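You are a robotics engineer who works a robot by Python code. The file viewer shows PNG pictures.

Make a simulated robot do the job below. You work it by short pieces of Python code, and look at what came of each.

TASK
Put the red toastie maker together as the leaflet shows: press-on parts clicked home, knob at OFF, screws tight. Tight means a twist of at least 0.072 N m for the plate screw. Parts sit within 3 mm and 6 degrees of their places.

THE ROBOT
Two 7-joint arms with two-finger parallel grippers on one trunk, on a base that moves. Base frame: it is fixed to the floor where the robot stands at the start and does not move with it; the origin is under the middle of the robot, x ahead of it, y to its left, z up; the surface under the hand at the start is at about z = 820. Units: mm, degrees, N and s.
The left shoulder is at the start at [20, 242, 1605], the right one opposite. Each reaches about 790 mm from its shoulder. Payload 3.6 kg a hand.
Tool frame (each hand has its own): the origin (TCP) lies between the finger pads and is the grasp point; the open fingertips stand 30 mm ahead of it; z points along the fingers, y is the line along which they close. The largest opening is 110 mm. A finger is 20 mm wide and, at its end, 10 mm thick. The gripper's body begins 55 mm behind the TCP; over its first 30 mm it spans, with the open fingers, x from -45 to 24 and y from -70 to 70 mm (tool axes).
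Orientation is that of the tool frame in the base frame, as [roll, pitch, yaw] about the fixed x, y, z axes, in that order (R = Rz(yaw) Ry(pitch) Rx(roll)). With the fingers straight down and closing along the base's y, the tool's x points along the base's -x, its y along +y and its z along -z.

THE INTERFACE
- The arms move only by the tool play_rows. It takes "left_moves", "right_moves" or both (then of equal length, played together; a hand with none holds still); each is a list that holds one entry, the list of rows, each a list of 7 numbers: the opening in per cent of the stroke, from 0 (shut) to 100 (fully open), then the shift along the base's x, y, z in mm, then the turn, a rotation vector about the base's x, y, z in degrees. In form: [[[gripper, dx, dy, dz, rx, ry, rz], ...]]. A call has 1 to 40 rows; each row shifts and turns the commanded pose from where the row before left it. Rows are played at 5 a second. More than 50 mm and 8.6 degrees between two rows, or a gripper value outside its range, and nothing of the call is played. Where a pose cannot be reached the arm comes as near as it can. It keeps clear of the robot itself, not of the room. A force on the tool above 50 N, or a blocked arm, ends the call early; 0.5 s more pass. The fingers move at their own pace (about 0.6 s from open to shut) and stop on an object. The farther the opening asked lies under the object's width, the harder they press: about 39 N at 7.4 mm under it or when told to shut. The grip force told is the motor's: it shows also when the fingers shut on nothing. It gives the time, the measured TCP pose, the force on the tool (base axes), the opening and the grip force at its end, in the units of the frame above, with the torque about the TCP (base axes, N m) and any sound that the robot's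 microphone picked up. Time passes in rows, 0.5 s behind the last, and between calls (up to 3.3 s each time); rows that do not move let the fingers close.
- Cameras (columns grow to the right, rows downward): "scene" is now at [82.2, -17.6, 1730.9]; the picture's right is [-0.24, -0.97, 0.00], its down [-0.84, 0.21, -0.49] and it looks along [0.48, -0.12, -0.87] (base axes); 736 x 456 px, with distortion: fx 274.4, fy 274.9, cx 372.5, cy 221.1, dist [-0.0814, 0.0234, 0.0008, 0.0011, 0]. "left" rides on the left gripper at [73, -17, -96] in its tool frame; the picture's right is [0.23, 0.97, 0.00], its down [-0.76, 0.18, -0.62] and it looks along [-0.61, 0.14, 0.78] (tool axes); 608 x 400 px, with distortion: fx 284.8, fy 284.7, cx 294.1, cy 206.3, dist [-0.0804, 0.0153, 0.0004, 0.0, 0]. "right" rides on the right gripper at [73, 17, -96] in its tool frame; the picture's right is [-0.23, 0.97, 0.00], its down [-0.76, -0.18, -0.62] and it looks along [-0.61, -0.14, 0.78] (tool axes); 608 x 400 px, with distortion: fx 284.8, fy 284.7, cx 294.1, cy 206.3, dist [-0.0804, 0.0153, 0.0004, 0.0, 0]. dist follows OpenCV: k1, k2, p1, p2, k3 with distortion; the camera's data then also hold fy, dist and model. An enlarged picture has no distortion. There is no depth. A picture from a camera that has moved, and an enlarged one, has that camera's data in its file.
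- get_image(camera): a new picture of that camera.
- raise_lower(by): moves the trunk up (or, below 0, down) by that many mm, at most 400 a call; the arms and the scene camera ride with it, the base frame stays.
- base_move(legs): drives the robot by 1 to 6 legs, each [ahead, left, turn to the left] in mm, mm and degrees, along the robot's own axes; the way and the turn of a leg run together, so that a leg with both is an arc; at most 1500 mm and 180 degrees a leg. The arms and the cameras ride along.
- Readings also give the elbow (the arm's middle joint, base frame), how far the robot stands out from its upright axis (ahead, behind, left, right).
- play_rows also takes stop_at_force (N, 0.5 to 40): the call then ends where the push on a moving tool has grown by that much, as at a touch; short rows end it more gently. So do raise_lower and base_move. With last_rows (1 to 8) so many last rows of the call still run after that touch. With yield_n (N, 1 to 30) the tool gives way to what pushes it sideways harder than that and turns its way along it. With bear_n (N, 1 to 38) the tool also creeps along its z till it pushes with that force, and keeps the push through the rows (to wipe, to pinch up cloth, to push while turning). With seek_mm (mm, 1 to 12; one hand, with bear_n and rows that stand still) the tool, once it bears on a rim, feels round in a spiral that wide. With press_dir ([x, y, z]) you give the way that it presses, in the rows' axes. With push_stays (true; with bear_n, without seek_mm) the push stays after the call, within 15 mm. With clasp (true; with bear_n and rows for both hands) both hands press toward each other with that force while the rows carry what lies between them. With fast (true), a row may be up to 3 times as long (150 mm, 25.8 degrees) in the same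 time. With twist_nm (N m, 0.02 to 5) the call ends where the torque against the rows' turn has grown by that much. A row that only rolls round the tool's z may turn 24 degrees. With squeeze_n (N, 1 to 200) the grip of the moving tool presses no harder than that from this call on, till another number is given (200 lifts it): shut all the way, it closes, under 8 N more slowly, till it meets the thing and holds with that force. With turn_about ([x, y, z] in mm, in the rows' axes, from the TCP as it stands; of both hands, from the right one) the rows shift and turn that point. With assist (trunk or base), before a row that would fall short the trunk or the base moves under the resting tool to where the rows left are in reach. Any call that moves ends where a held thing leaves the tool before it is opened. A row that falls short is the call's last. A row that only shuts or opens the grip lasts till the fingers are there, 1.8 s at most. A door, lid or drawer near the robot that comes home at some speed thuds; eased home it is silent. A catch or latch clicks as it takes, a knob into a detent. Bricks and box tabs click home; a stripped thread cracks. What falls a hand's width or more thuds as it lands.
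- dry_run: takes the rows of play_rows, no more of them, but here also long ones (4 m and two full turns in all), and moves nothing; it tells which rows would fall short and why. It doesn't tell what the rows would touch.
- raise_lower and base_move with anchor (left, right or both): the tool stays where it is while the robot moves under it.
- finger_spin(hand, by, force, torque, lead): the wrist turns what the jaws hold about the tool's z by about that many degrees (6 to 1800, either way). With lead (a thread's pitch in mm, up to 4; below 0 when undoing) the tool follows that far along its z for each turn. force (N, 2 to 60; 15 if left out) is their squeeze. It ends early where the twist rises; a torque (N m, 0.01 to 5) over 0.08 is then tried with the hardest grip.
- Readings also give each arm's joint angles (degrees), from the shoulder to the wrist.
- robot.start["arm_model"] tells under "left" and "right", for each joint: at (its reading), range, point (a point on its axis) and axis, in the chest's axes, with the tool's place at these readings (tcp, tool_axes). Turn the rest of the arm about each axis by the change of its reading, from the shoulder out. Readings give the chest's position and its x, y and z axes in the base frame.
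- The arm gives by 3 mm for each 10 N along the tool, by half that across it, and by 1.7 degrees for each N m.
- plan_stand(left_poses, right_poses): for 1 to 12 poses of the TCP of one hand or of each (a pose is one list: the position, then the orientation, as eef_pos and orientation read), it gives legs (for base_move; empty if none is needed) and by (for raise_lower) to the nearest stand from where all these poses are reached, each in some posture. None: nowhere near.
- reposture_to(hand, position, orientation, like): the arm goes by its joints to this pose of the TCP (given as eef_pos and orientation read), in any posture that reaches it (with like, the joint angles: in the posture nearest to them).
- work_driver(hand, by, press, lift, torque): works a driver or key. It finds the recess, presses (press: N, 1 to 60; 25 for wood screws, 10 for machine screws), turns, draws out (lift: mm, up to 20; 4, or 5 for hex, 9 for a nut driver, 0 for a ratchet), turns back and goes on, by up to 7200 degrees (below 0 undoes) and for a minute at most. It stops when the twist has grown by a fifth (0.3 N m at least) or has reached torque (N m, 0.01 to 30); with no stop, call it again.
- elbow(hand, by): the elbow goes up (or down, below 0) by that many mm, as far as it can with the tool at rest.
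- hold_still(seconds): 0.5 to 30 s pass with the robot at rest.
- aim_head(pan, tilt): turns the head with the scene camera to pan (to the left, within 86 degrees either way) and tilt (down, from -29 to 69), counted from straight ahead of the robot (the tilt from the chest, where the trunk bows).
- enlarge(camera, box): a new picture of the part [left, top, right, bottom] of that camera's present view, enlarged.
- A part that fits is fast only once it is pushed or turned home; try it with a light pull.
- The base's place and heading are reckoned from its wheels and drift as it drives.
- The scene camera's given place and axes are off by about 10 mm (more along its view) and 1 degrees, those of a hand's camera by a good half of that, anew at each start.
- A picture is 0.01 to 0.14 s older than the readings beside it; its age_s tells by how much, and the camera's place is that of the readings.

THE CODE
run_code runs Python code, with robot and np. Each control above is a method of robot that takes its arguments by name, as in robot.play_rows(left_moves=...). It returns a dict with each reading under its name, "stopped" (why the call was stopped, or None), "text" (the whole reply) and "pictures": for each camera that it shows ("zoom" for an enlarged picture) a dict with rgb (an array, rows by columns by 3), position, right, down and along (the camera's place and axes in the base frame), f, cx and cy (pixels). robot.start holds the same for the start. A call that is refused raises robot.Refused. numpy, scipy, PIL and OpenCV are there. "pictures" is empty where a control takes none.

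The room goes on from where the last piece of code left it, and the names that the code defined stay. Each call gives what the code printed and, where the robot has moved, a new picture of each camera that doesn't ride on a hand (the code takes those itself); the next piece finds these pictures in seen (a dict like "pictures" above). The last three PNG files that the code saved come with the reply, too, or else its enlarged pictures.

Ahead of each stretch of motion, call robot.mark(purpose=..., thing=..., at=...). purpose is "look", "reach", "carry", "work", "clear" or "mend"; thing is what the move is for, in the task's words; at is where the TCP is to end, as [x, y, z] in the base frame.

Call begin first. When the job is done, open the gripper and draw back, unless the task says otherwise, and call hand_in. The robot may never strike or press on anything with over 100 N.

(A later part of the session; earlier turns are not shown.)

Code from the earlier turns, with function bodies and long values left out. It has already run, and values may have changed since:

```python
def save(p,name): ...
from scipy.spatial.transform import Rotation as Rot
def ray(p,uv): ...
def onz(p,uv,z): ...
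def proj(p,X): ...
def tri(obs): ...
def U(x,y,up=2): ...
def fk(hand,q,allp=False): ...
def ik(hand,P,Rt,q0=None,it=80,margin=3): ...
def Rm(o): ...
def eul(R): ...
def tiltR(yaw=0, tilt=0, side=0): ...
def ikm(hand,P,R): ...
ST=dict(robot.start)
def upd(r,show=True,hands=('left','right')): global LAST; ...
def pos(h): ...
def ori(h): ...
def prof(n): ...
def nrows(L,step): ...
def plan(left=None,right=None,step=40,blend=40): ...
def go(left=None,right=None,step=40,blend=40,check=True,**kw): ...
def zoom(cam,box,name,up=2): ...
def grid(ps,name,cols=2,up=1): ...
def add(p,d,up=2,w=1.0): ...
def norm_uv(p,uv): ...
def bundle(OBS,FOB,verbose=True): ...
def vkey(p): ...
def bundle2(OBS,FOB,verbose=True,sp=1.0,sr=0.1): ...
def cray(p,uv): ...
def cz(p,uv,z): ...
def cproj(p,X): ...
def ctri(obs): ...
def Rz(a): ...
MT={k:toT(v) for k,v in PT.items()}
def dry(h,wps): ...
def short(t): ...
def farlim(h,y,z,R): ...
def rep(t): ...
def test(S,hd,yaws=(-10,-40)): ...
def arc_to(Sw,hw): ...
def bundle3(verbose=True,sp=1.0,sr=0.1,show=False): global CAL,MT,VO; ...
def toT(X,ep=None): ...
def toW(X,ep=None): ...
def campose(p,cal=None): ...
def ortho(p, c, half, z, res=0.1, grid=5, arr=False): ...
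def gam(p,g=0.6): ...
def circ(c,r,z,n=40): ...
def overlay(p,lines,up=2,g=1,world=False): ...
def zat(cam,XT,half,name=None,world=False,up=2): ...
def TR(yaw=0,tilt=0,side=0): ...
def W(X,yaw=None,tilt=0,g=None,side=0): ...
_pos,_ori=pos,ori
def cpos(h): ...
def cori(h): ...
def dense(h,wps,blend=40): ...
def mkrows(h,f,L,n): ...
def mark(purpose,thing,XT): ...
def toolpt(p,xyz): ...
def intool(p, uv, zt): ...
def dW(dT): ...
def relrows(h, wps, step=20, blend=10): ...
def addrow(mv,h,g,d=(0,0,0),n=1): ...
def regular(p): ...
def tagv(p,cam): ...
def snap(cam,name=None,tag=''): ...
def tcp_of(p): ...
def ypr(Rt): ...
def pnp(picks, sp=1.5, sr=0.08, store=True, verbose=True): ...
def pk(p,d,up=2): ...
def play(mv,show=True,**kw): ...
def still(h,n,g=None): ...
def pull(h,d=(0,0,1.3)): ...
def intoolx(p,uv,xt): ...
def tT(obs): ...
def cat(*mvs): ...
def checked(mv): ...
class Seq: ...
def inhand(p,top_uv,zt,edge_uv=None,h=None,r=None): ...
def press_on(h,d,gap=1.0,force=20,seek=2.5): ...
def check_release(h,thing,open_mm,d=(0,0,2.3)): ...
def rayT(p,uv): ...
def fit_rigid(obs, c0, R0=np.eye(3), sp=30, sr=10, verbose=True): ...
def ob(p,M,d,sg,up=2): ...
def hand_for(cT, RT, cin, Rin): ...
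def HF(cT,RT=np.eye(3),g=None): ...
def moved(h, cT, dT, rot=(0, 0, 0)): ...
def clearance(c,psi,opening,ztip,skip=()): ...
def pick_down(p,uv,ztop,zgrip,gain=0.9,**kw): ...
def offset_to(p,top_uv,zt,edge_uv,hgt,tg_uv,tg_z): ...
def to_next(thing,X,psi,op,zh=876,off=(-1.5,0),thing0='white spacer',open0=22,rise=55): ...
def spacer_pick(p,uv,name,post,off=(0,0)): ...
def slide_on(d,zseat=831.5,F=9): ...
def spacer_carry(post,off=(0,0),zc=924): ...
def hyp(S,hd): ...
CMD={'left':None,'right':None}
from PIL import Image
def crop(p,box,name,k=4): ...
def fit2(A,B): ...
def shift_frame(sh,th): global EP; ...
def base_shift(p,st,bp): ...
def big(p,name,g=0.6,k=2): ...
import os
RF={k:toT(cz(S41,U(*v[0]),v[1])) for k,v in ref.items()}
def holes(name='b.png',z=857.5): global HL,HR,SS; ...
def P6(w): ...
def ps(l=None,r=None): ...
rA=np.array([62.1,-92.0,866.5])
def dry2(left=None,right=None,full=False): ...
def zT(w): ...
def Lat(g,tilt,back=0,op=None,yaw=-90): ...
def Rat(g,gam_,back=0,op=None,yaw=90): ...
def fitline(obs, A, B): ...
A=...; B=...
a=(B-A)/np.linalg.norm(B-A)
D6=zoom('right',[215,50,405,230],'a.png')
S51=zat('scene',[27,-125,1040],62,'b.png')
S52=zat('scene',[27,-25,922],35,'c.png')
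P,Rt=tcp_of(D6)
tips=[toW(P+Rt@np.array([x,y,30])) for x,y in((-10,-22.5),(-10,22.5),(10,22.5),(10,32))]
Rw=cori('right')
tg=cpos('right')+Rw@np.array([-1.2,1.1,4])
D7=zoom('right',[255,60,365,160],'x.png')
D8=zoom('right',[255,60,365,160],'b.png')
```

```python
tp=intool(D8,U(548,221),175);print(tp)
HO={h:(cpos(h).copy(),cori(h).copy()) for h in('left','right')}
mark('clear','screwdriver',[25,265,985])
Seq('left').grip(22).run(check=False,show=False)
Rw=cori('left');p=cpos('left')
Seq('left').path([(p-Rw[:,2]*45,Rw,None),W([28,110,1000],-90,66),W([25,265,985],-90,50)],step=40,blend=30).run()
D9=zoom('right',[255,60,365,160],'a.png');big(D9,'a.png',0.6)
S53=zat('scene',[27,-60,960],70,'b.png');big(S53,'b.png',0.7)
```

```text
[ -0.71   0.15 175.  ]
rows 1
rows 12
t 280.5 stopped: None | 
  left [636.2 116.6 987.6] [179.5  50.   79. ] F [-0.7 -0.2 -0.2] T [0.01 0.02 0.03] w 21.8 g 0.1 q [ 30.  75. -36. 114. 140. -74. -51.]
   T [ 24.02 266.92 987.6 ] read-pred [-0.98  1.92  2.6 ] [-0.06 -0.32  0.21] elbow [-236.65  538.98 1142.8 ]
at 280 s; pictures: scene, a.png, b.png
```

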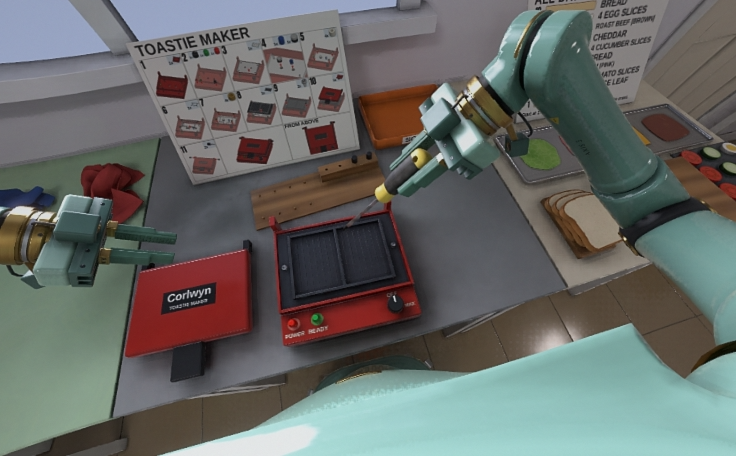

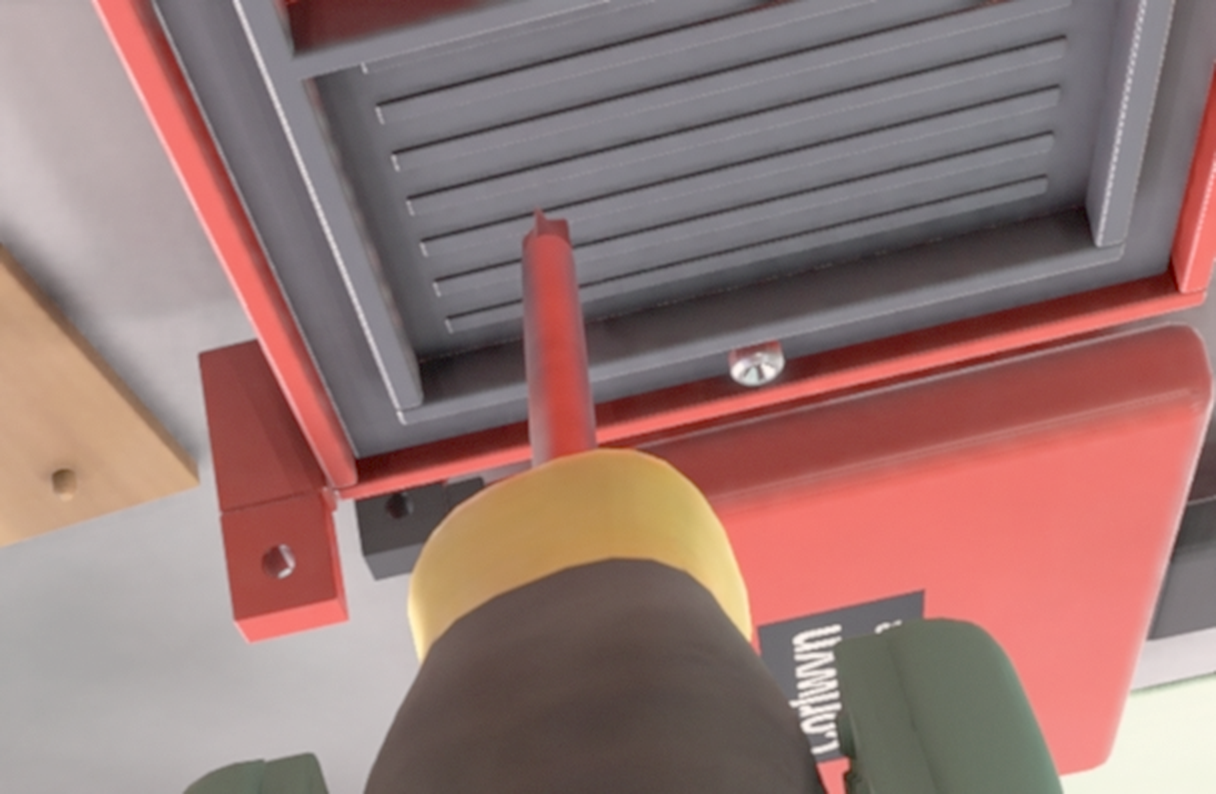

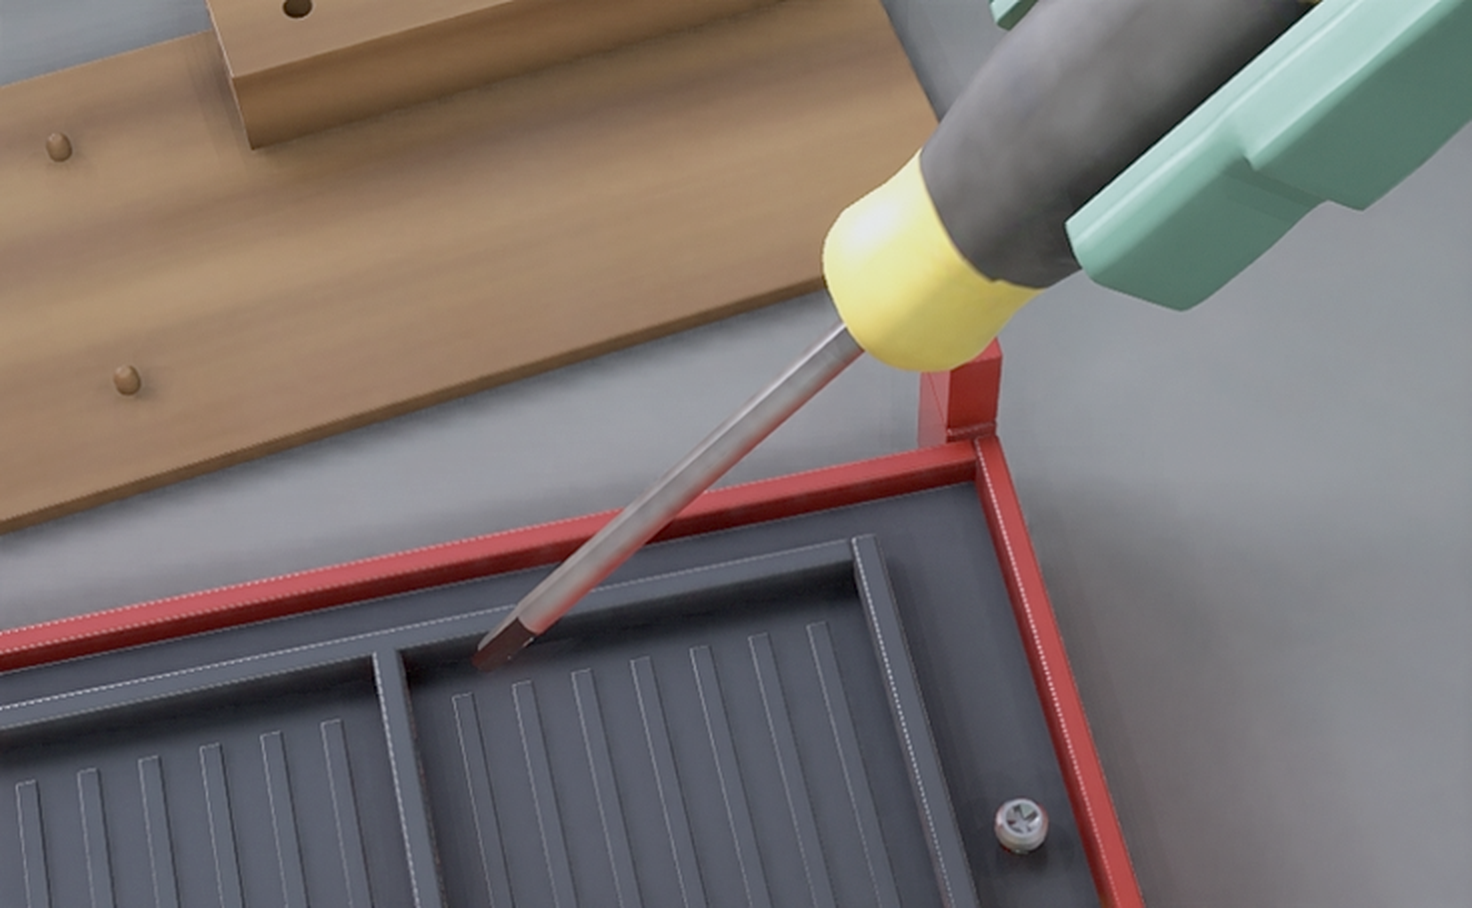

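```python
TIP=np.array([-0.7,0.15,175.])
def tipat(X,yaw,tilt=0):
    R=TR(yaw,tilt);return (toW(X)-R@TIP,R,None)
mark('carry','screwdriver',[0,-103.5,1048])
r=Seq('right').path([tipat([14,-65,905],102,18),tipat([0,-103.5,893],120,0),tipat([0,-103.5,876],120,0)],step=22,blend=12).run()
def look_screw(v,tag='a'):
    global Sa,Da,La
    Sa=zat('scene',[0,v,870],20,'a.png');big(Sa,'a.png',0.7)
    Da=zoom('right',[280,62,340,112],'b.png');big(Da,'b.png',0.6)
    La=zat('left',[0,v,870],22,'c.png');big(La,'c.png',0.7)
look_screw(-103.5)
```

```text
rows 17
t 284.1 stopped: None | 
  right [ 541.9 -244.9 1050.4] [179.9   0.  -71.2] F [-0.5  0.1 -0.4] T [0.   0.02 0.01] w 32.7 g 39.0 q [  82.   32.  -70.  127.  138. -136.   24.]
   T [  -0.67 -105.86 1050.4 ] read-pred [-1.15 -1.83 -0.6 ] [-0.03  0.09 -0.37] elbow [ -17.2  -380.76 1160.8 ]
at 284 s; pictures: scene, a.png, b.png, c.png
```

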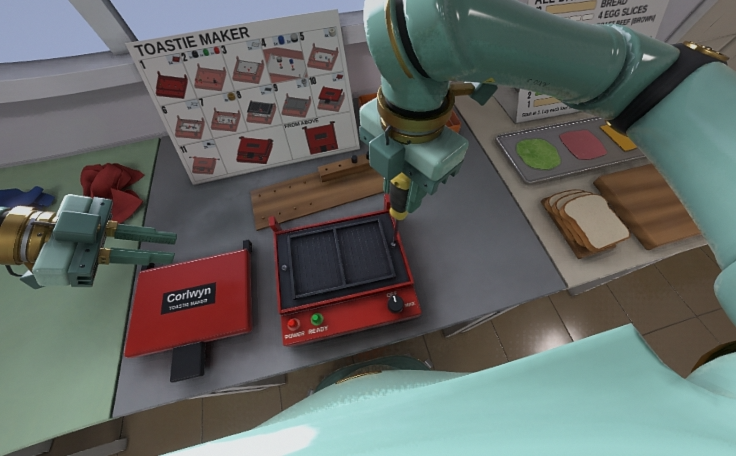

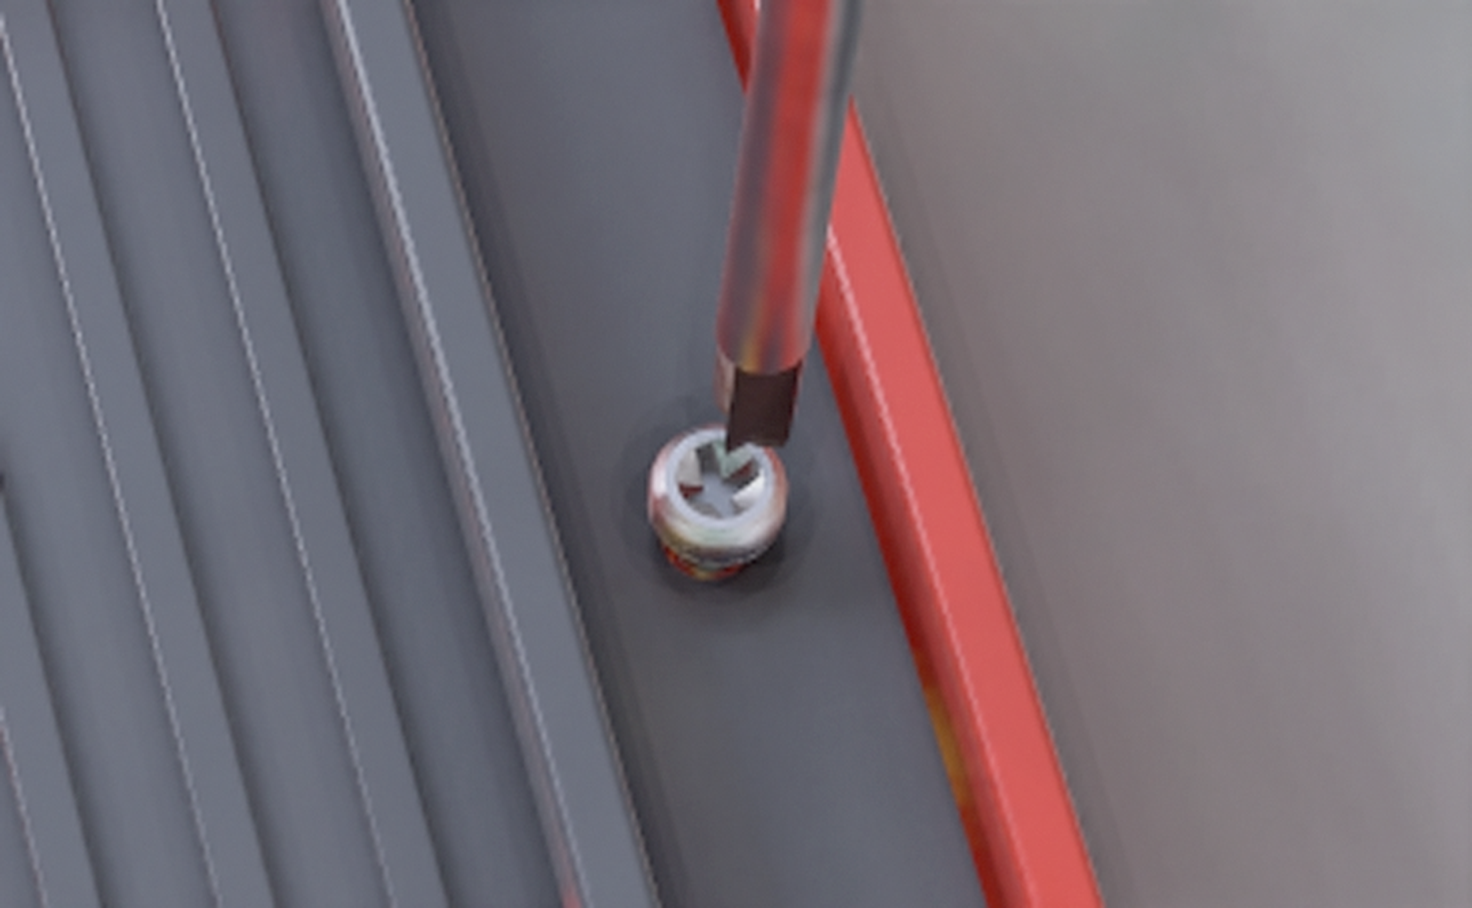

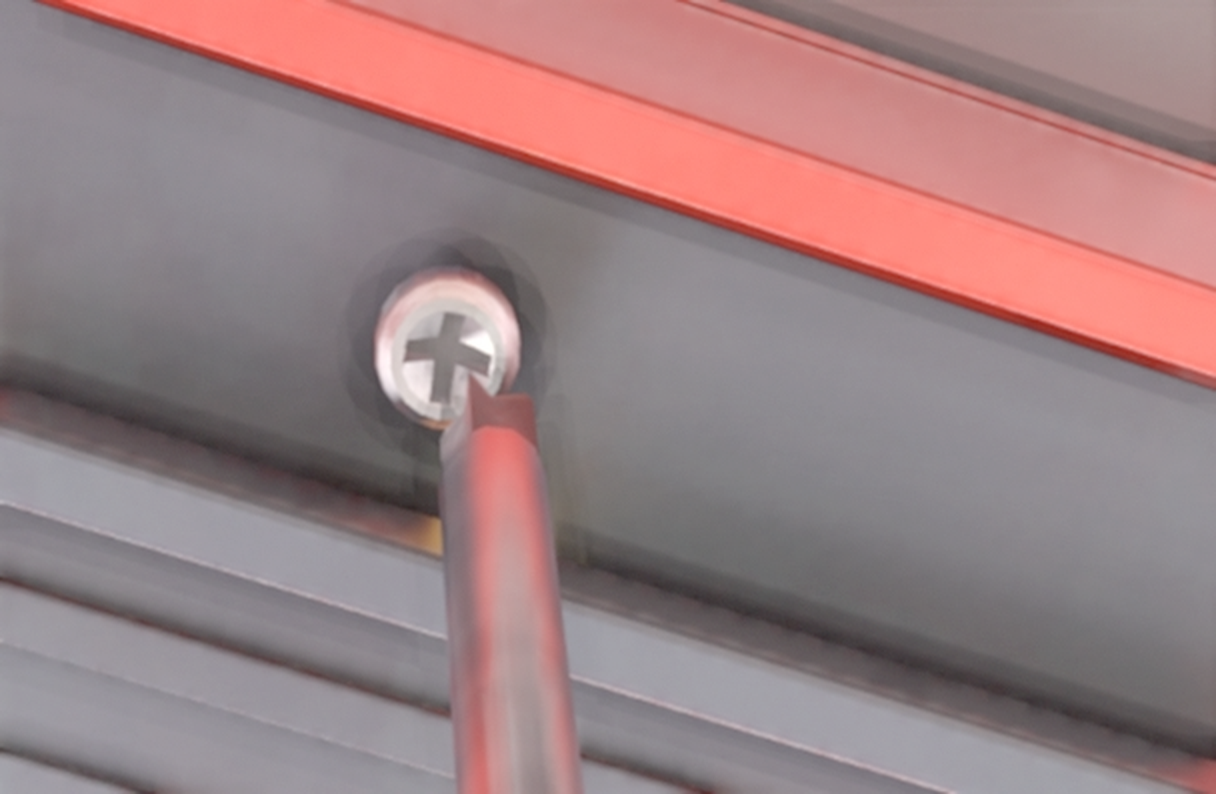

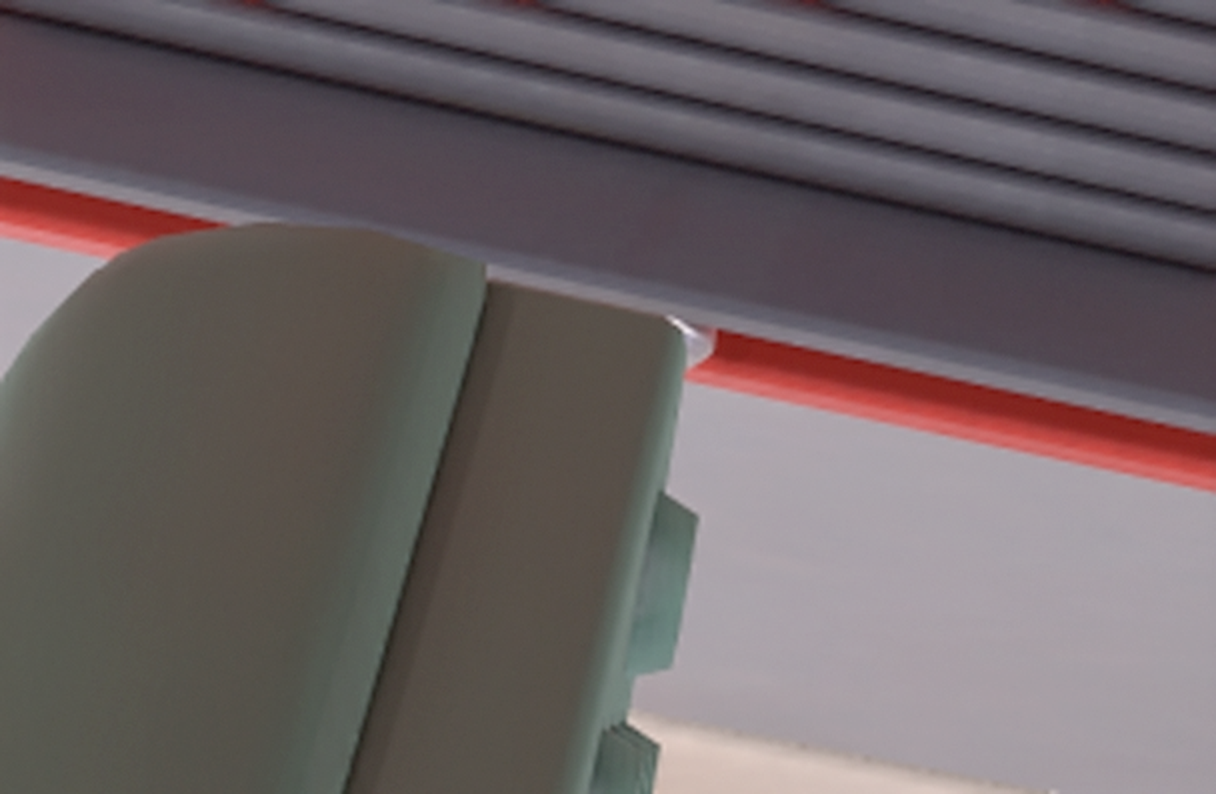

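```python
def tip_off(hs,hd,ts,td):
    H,e=tT([(Sa,U(*hs)),(Da,U(*hd))]);T_,e2=tT([(Sa,U(*ts)),(Da,U(*td))]);print('head',H,e,'tip',T_,e2,'head-tip',H-T_)
    P,Rt=tcp_of(Da);print('tcp',P,ypr(Rt),'tip in tool',(T_-P)@Rt,'cmd',toT(cpos('right')));return H-T_
d=tip_off((721,479),(447,362),(748,440),(485,400))
```

```text
head [   0.46 -102.88  865.41] [0.08 0.02] tip [  -1.46 -103.76  874.87] [0.1  0.03] head-tip [ 1.92  0.87 -9.46]
tcp [  -0.99 -104.69 1050.77] [119.68  -0.08  -0.02] tip in tool [ -0.97  -0.3  175.9 ] cmd [   0.48 -104.03 1051.  ]
at 284 s; pictures: none, as the robot has not moved
```

```python
s=Seq('right');t=s.T();s.path([W(t+[1.7,0.8,-4])],step=5,blend=0).run(show=False)
look_screw(-103.5)
Image.open('a.png').crop((450,250,1050,700)).save('a.png');Image.open('b.png').crop((250,170,850,620)).save('b.png');os.remove('c.png')
```

```text
rows 1
at 285 s; pictures: scene, a.png, b.png
```

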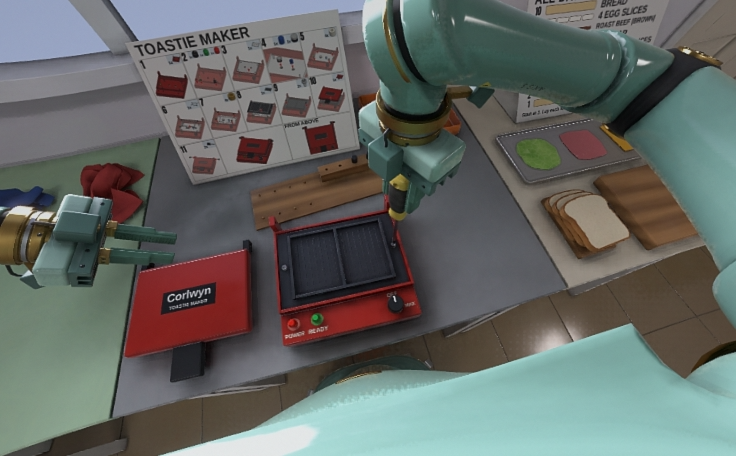

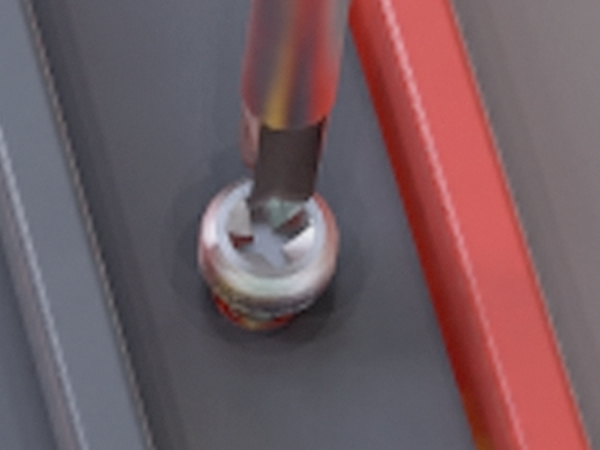

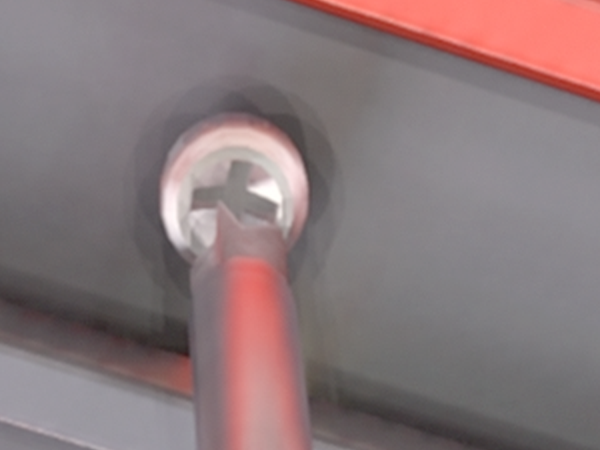

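```python
d=tip_off((721,479),(484,378),(720,446),(485,400))
assert np.linalg.norm(d[:2])<1.5
mark('work','plate screw',toT(cpos('right'))-[0,0,12])
r=robot.work_driver(hand='right',by=3600,press=10,lift=4,torque=0.12)
upd(r,True,('right',));CMD['right']=None
look_screw(-103.5)
```

```text
head [   0.66 -102.58  865.49] [0.43 0.13] tip [   0.77 -102.49  870.18] [0.17 0.05] head-tip [-0.11 -0.09 -4.69]
tcp [   1.26 -103.42 1045.82] [119.69  -0.08   0.02] tip in tool [ -0.87  -0.21 175.64] cmd [   2.18 -103.23 1047.  ]
t 342.3 stopped: None | turned: 938.0
  right [ 543.4 -242.2 1040.4] [179.8  -0.6 124.7] F [ 0.   0.6 -1.5] T [0.02 0.01 0.01] w 32.5 g 38.9 q [ 129.   27. -122.  127.  126.  -72.  152.]
at 342 s; pictures: scene, a.png, b.png, c.png
```

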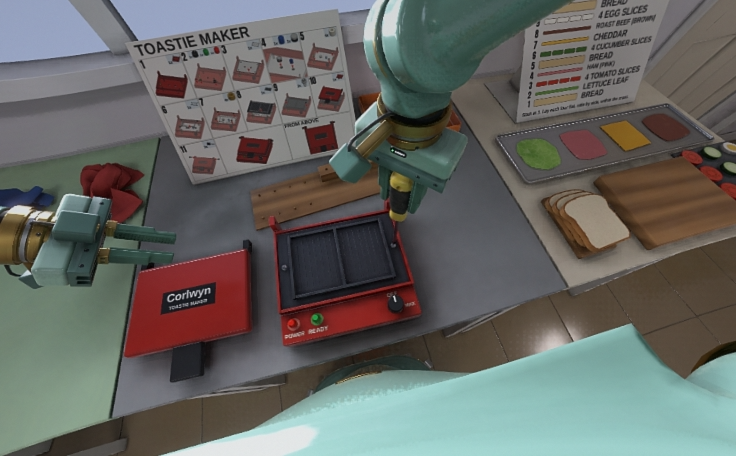

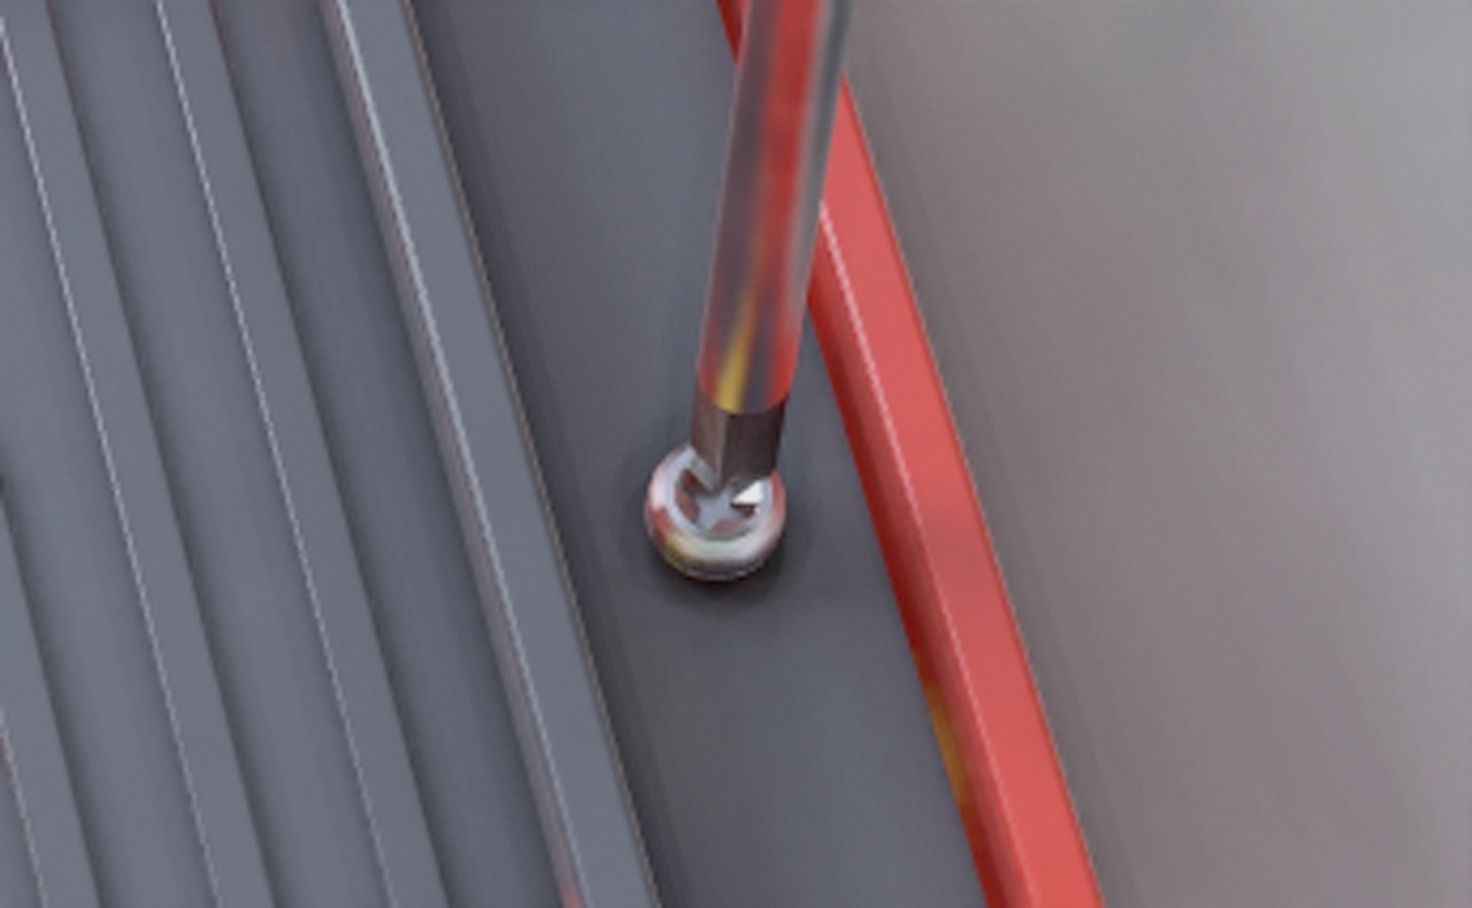

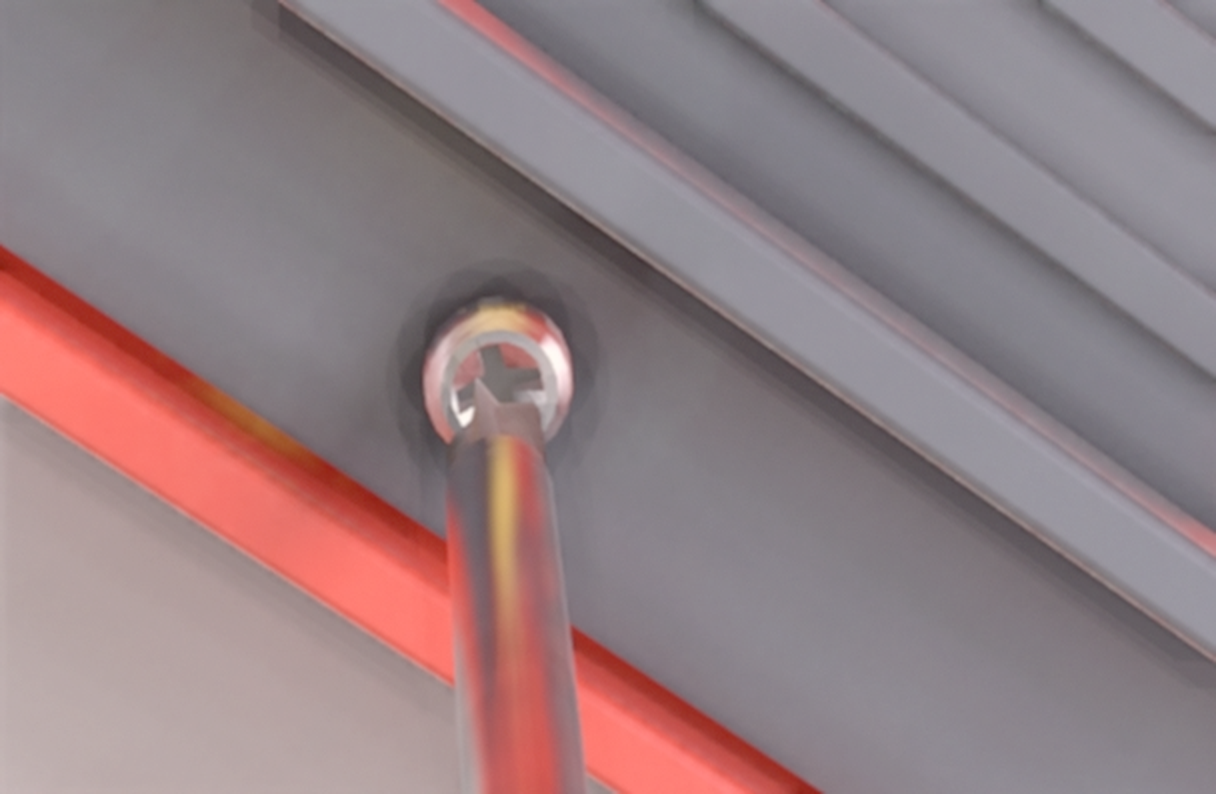

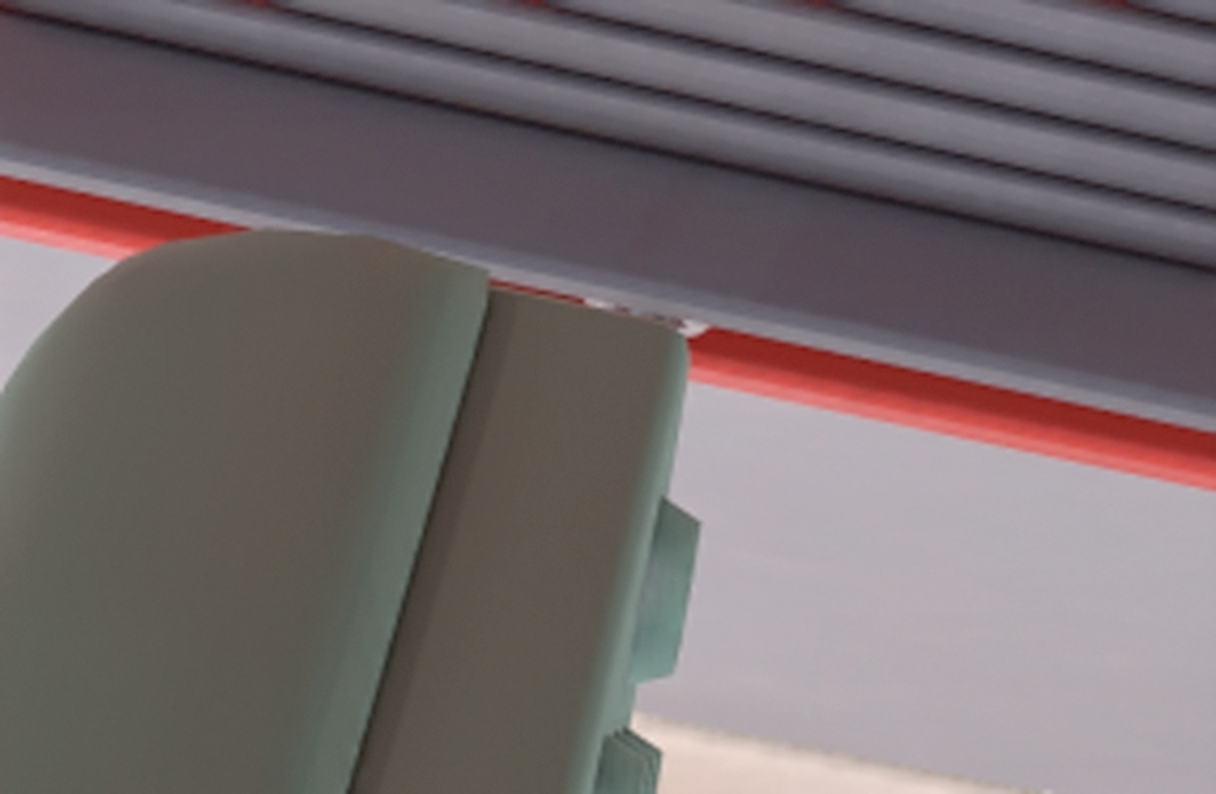

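```python
print(r['text'][-700:])
r=robot.work_driver(hand='right',by=3600,press=10,lift=4,torque=0.12)
upd(r,True,('right',));CMD['right']=None
look_screw(-103.5);os.remove('c.png');print(toT(ST['right_elbow']))
```

```text
gles: [30.2, 74.8, -35.5, 114.1, 140.1, -74.2, -51.0]
left_elbow: [433.5, 432.8, 1139.8]
right_eef_pos: [543.4, -242.2, 1040.4]
right_orientation: [179.8, -0.6, 124.7]
right_force: [0.0, 0.6, -1.5]
right_wrist_torque: [0.02, 0.01, 0.01]
right_gripper_width: 32.5
right_grip_force: 38.9
right_joint angles: [129.3, 27.4, -122.4, 126.7, 126.1, -71.5, 151.5]
right_elbow: [458.1, -488.6, 1360.2]
trunk travel left (down, up): [-337.0, 426.0]
robot x, y, heading: [214.7, -73.8, -10.3]
stands out: [439.0, 309.0, 611.0, 434.0]
chest position: [256.3, -80.9, 1222.6]
chest axes: [[0.9765, -0.1807, -0.1174], [0.1819, 0.9833, -0.0003], [0.1155, -0.0211, 0.9931]]
head pan, tilt: [-13.7, 60.4]
turned: 938.0
t 385.1 stopped: the twist has grown | turned: 874.0 / stopped: the twist has grown
  right [ 542.5 -240.1 1034.8] [180.   -0.9 -29.5] F [ 0.5  0.7 -0.2] T [-0.03  0.02 -0.01] w 31.6 g 38.9 q [  99.   34.  -92.  127.  125. -107.  -34.]
[ -14.84 -391.51 1231.4 ]
at 385 s; pictures: scene, a.png, b.png
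```

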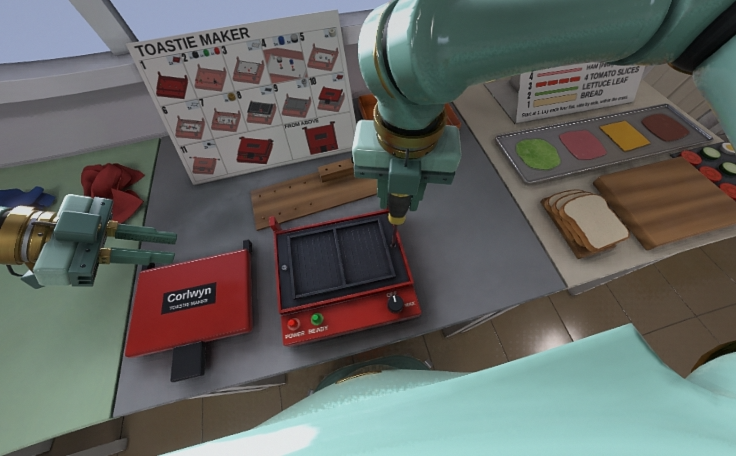

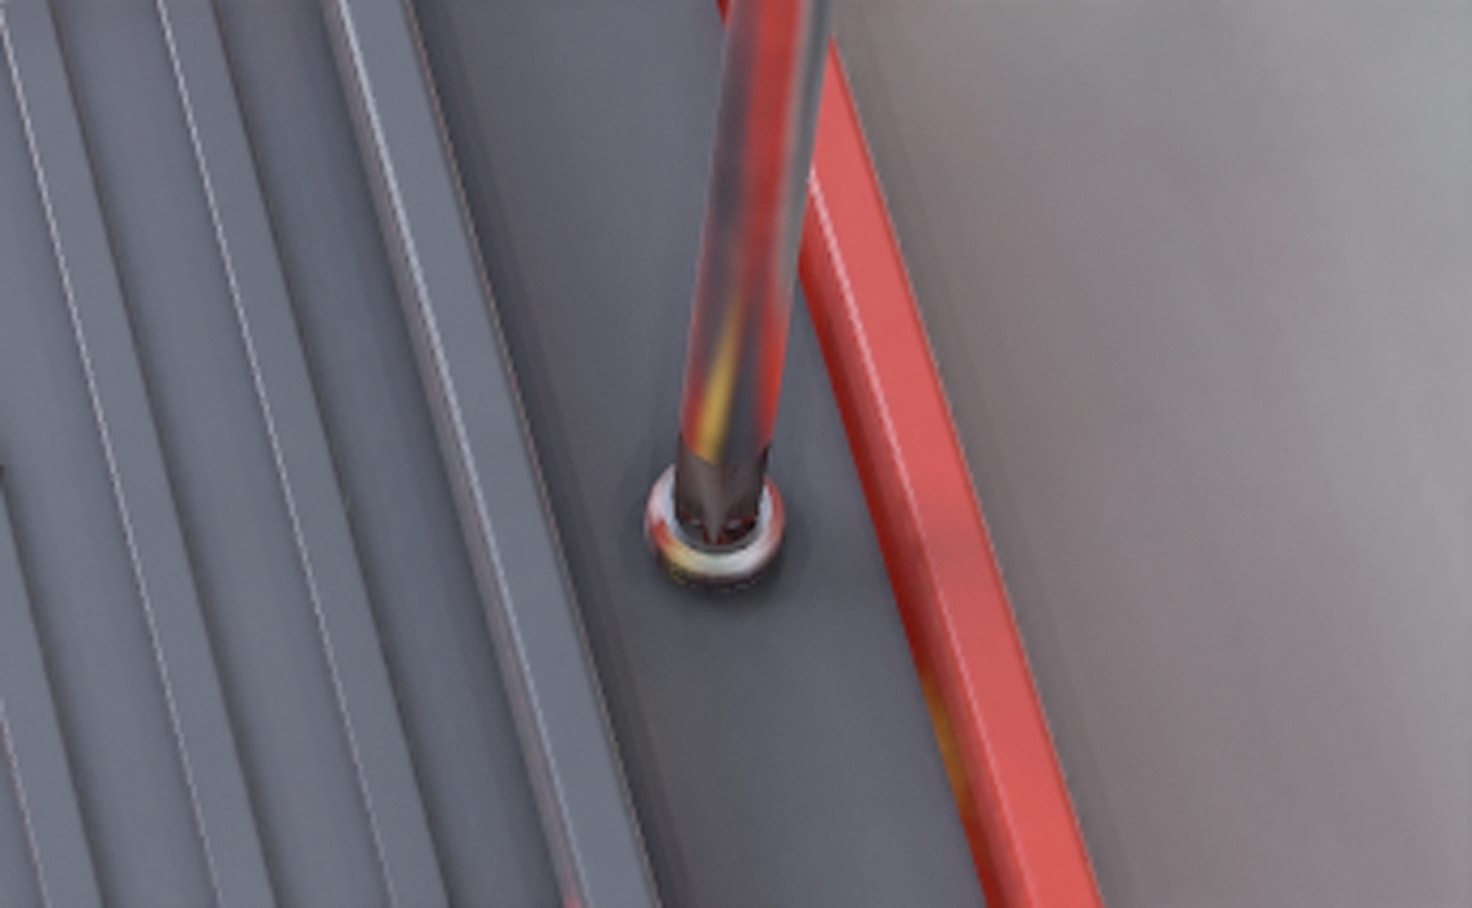

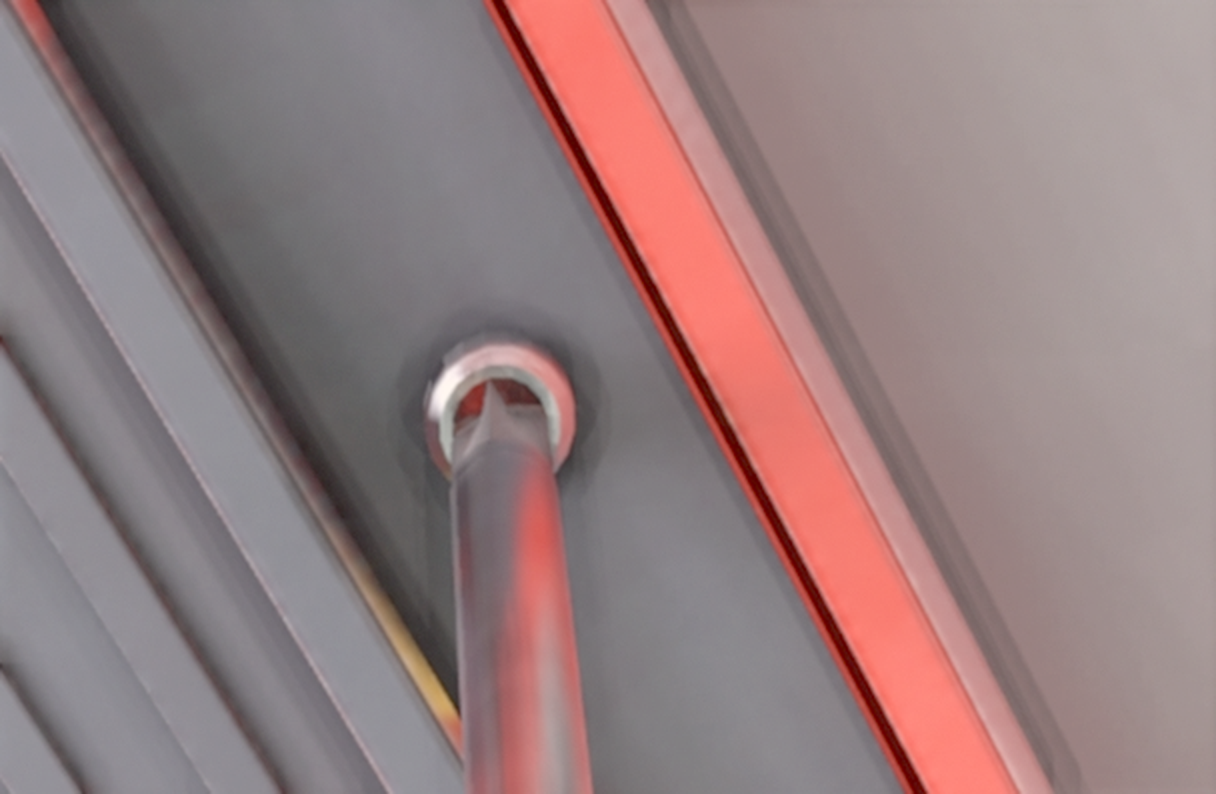

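```python
def twist_check(h='right',n=16,step=1.0,tw=0.1):
    z=_ori(h)[:,2];o0=_ori(h).copy()
    rows=[[0,0,0,0,0,0,0]]*4+[[0,0,0,0]+(z*step).tolist() for i in range(n)]
    r=play({h+'_moves':[[list(x) for x in rows]]},bear_n=10,twist_nm=tw)
    print('turned',np.degrees(Rot.from_matrix(_ori(h)@o0.T).as_rotvec())@z);return r
r=twist_check()
look_screw(-103.5);os.remove('c.png')
```

```text
t 388.4 stopped: stopped in row 15 (right hand): the torque grew by the amount asked; the commanded pose is now the measured one | 
  right [ 542.5 -240.2 1034.8] [179.9  -0.9 -37.5] F [-0.3 -1.2  1.2] T [-0.04  0.04  0.01] w 31.6 g 38.9 q [ 101.   34.  -94.  127.  124. -106.  -27.]
   T [  -0.96 -101.13 1034.8 ] read-pred [ 0.02 -0.1   0.  ] [-0.28  0.2   8.  ] elbow [ -17.02 -390.2  1240.3 ]
turned 7.999013580367513
at 388 s; pictures: scene, a.png, b.png
```

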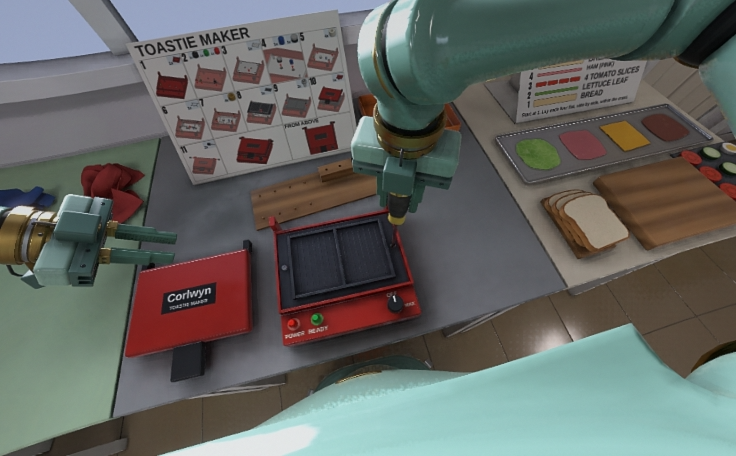

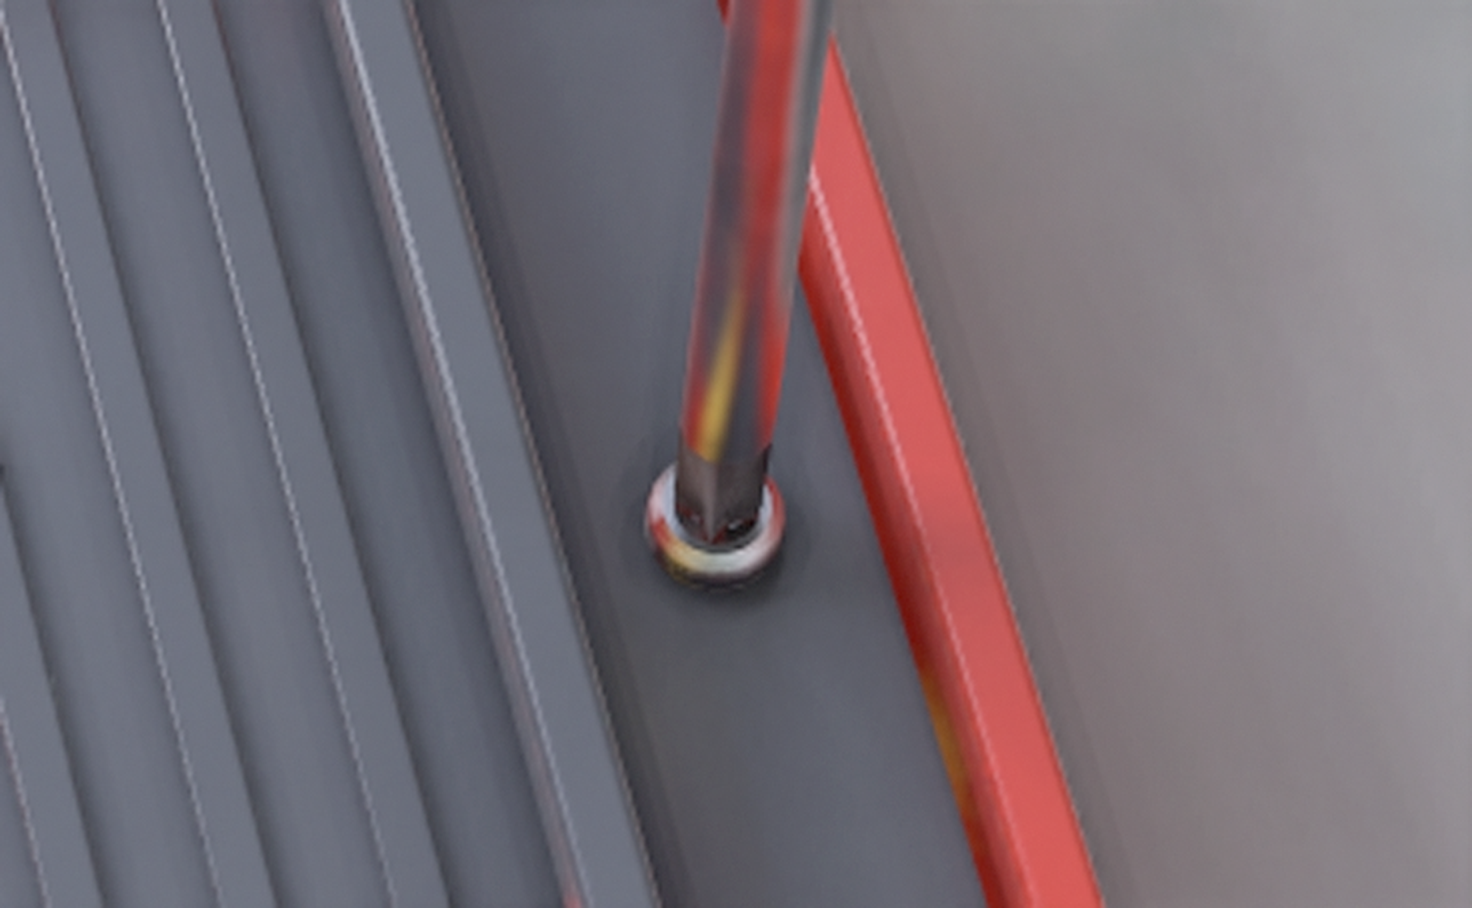

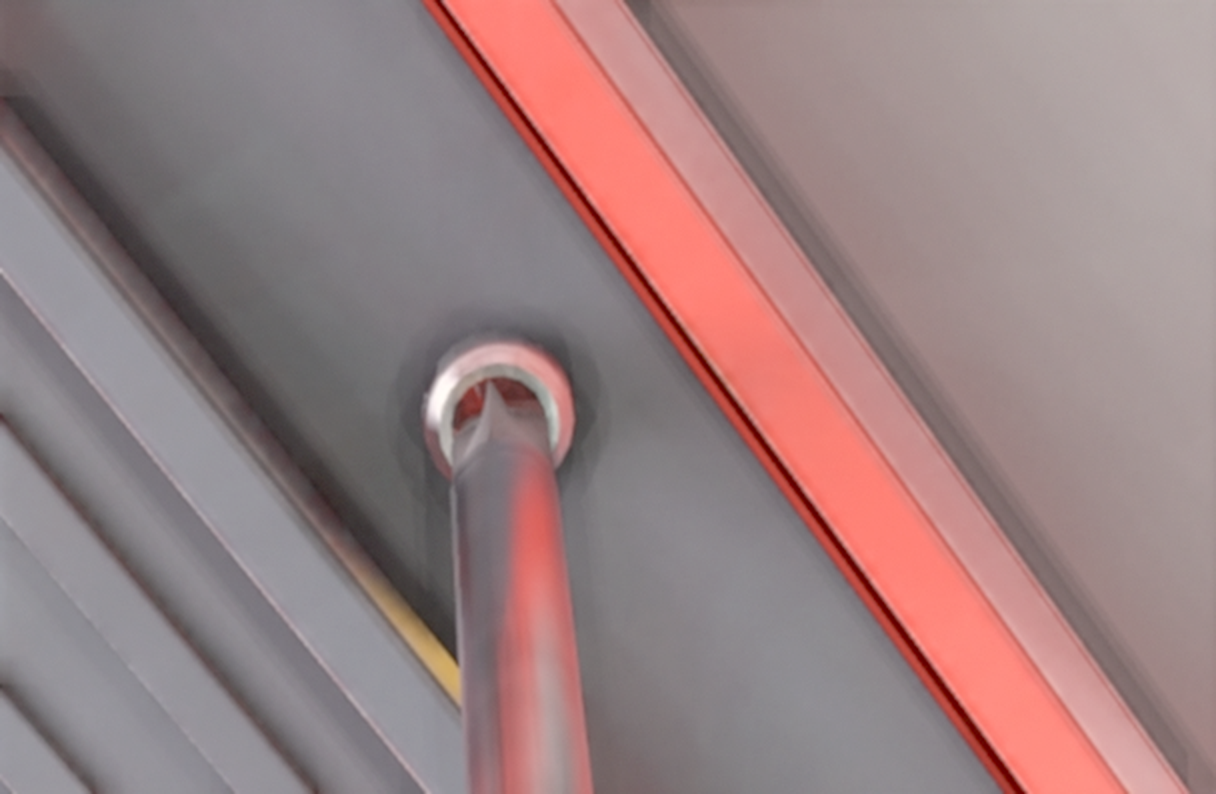

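```python
TIP=intool(Da,U(499,405),175.7);print(TIP)
mark('carry','screwdriver',[0,103.4,1048])
s=Seq('right');t=s.T()
r=s.path([(cpos('right')+[0,0,18],cori('right'),None),tipat([0,-70,895],148),tipat([0,85,897],125),tipat([0,103.4,890],120),tipat([0,103.4,875],120)],step=30,blend=10).run()
look_screw(103.4)
```

```text
[ -1.39   0.51 175.7 ]
rows 12
t 391.2 stopped: None | 
  right [ 582.2  -42.5 1050.2] [-179.8   -0.1  -70.8] F [ 0.6 -0.1 -0.1] T [ 0.04 -0.03 -0.01] w 31.6 g 38.8 q [110.  -4. -99.  95. 131. -95.   6.]
   T [   0.88  100.51 1050.2 ] read-pred [-0.26 -1.95 -0.5 ] [-0.03 -0.22  0.03] elbow [  10.72 -184.01 1287.9 ]
at 391 s; pictures: scene, a.png, b.png, c.png
```

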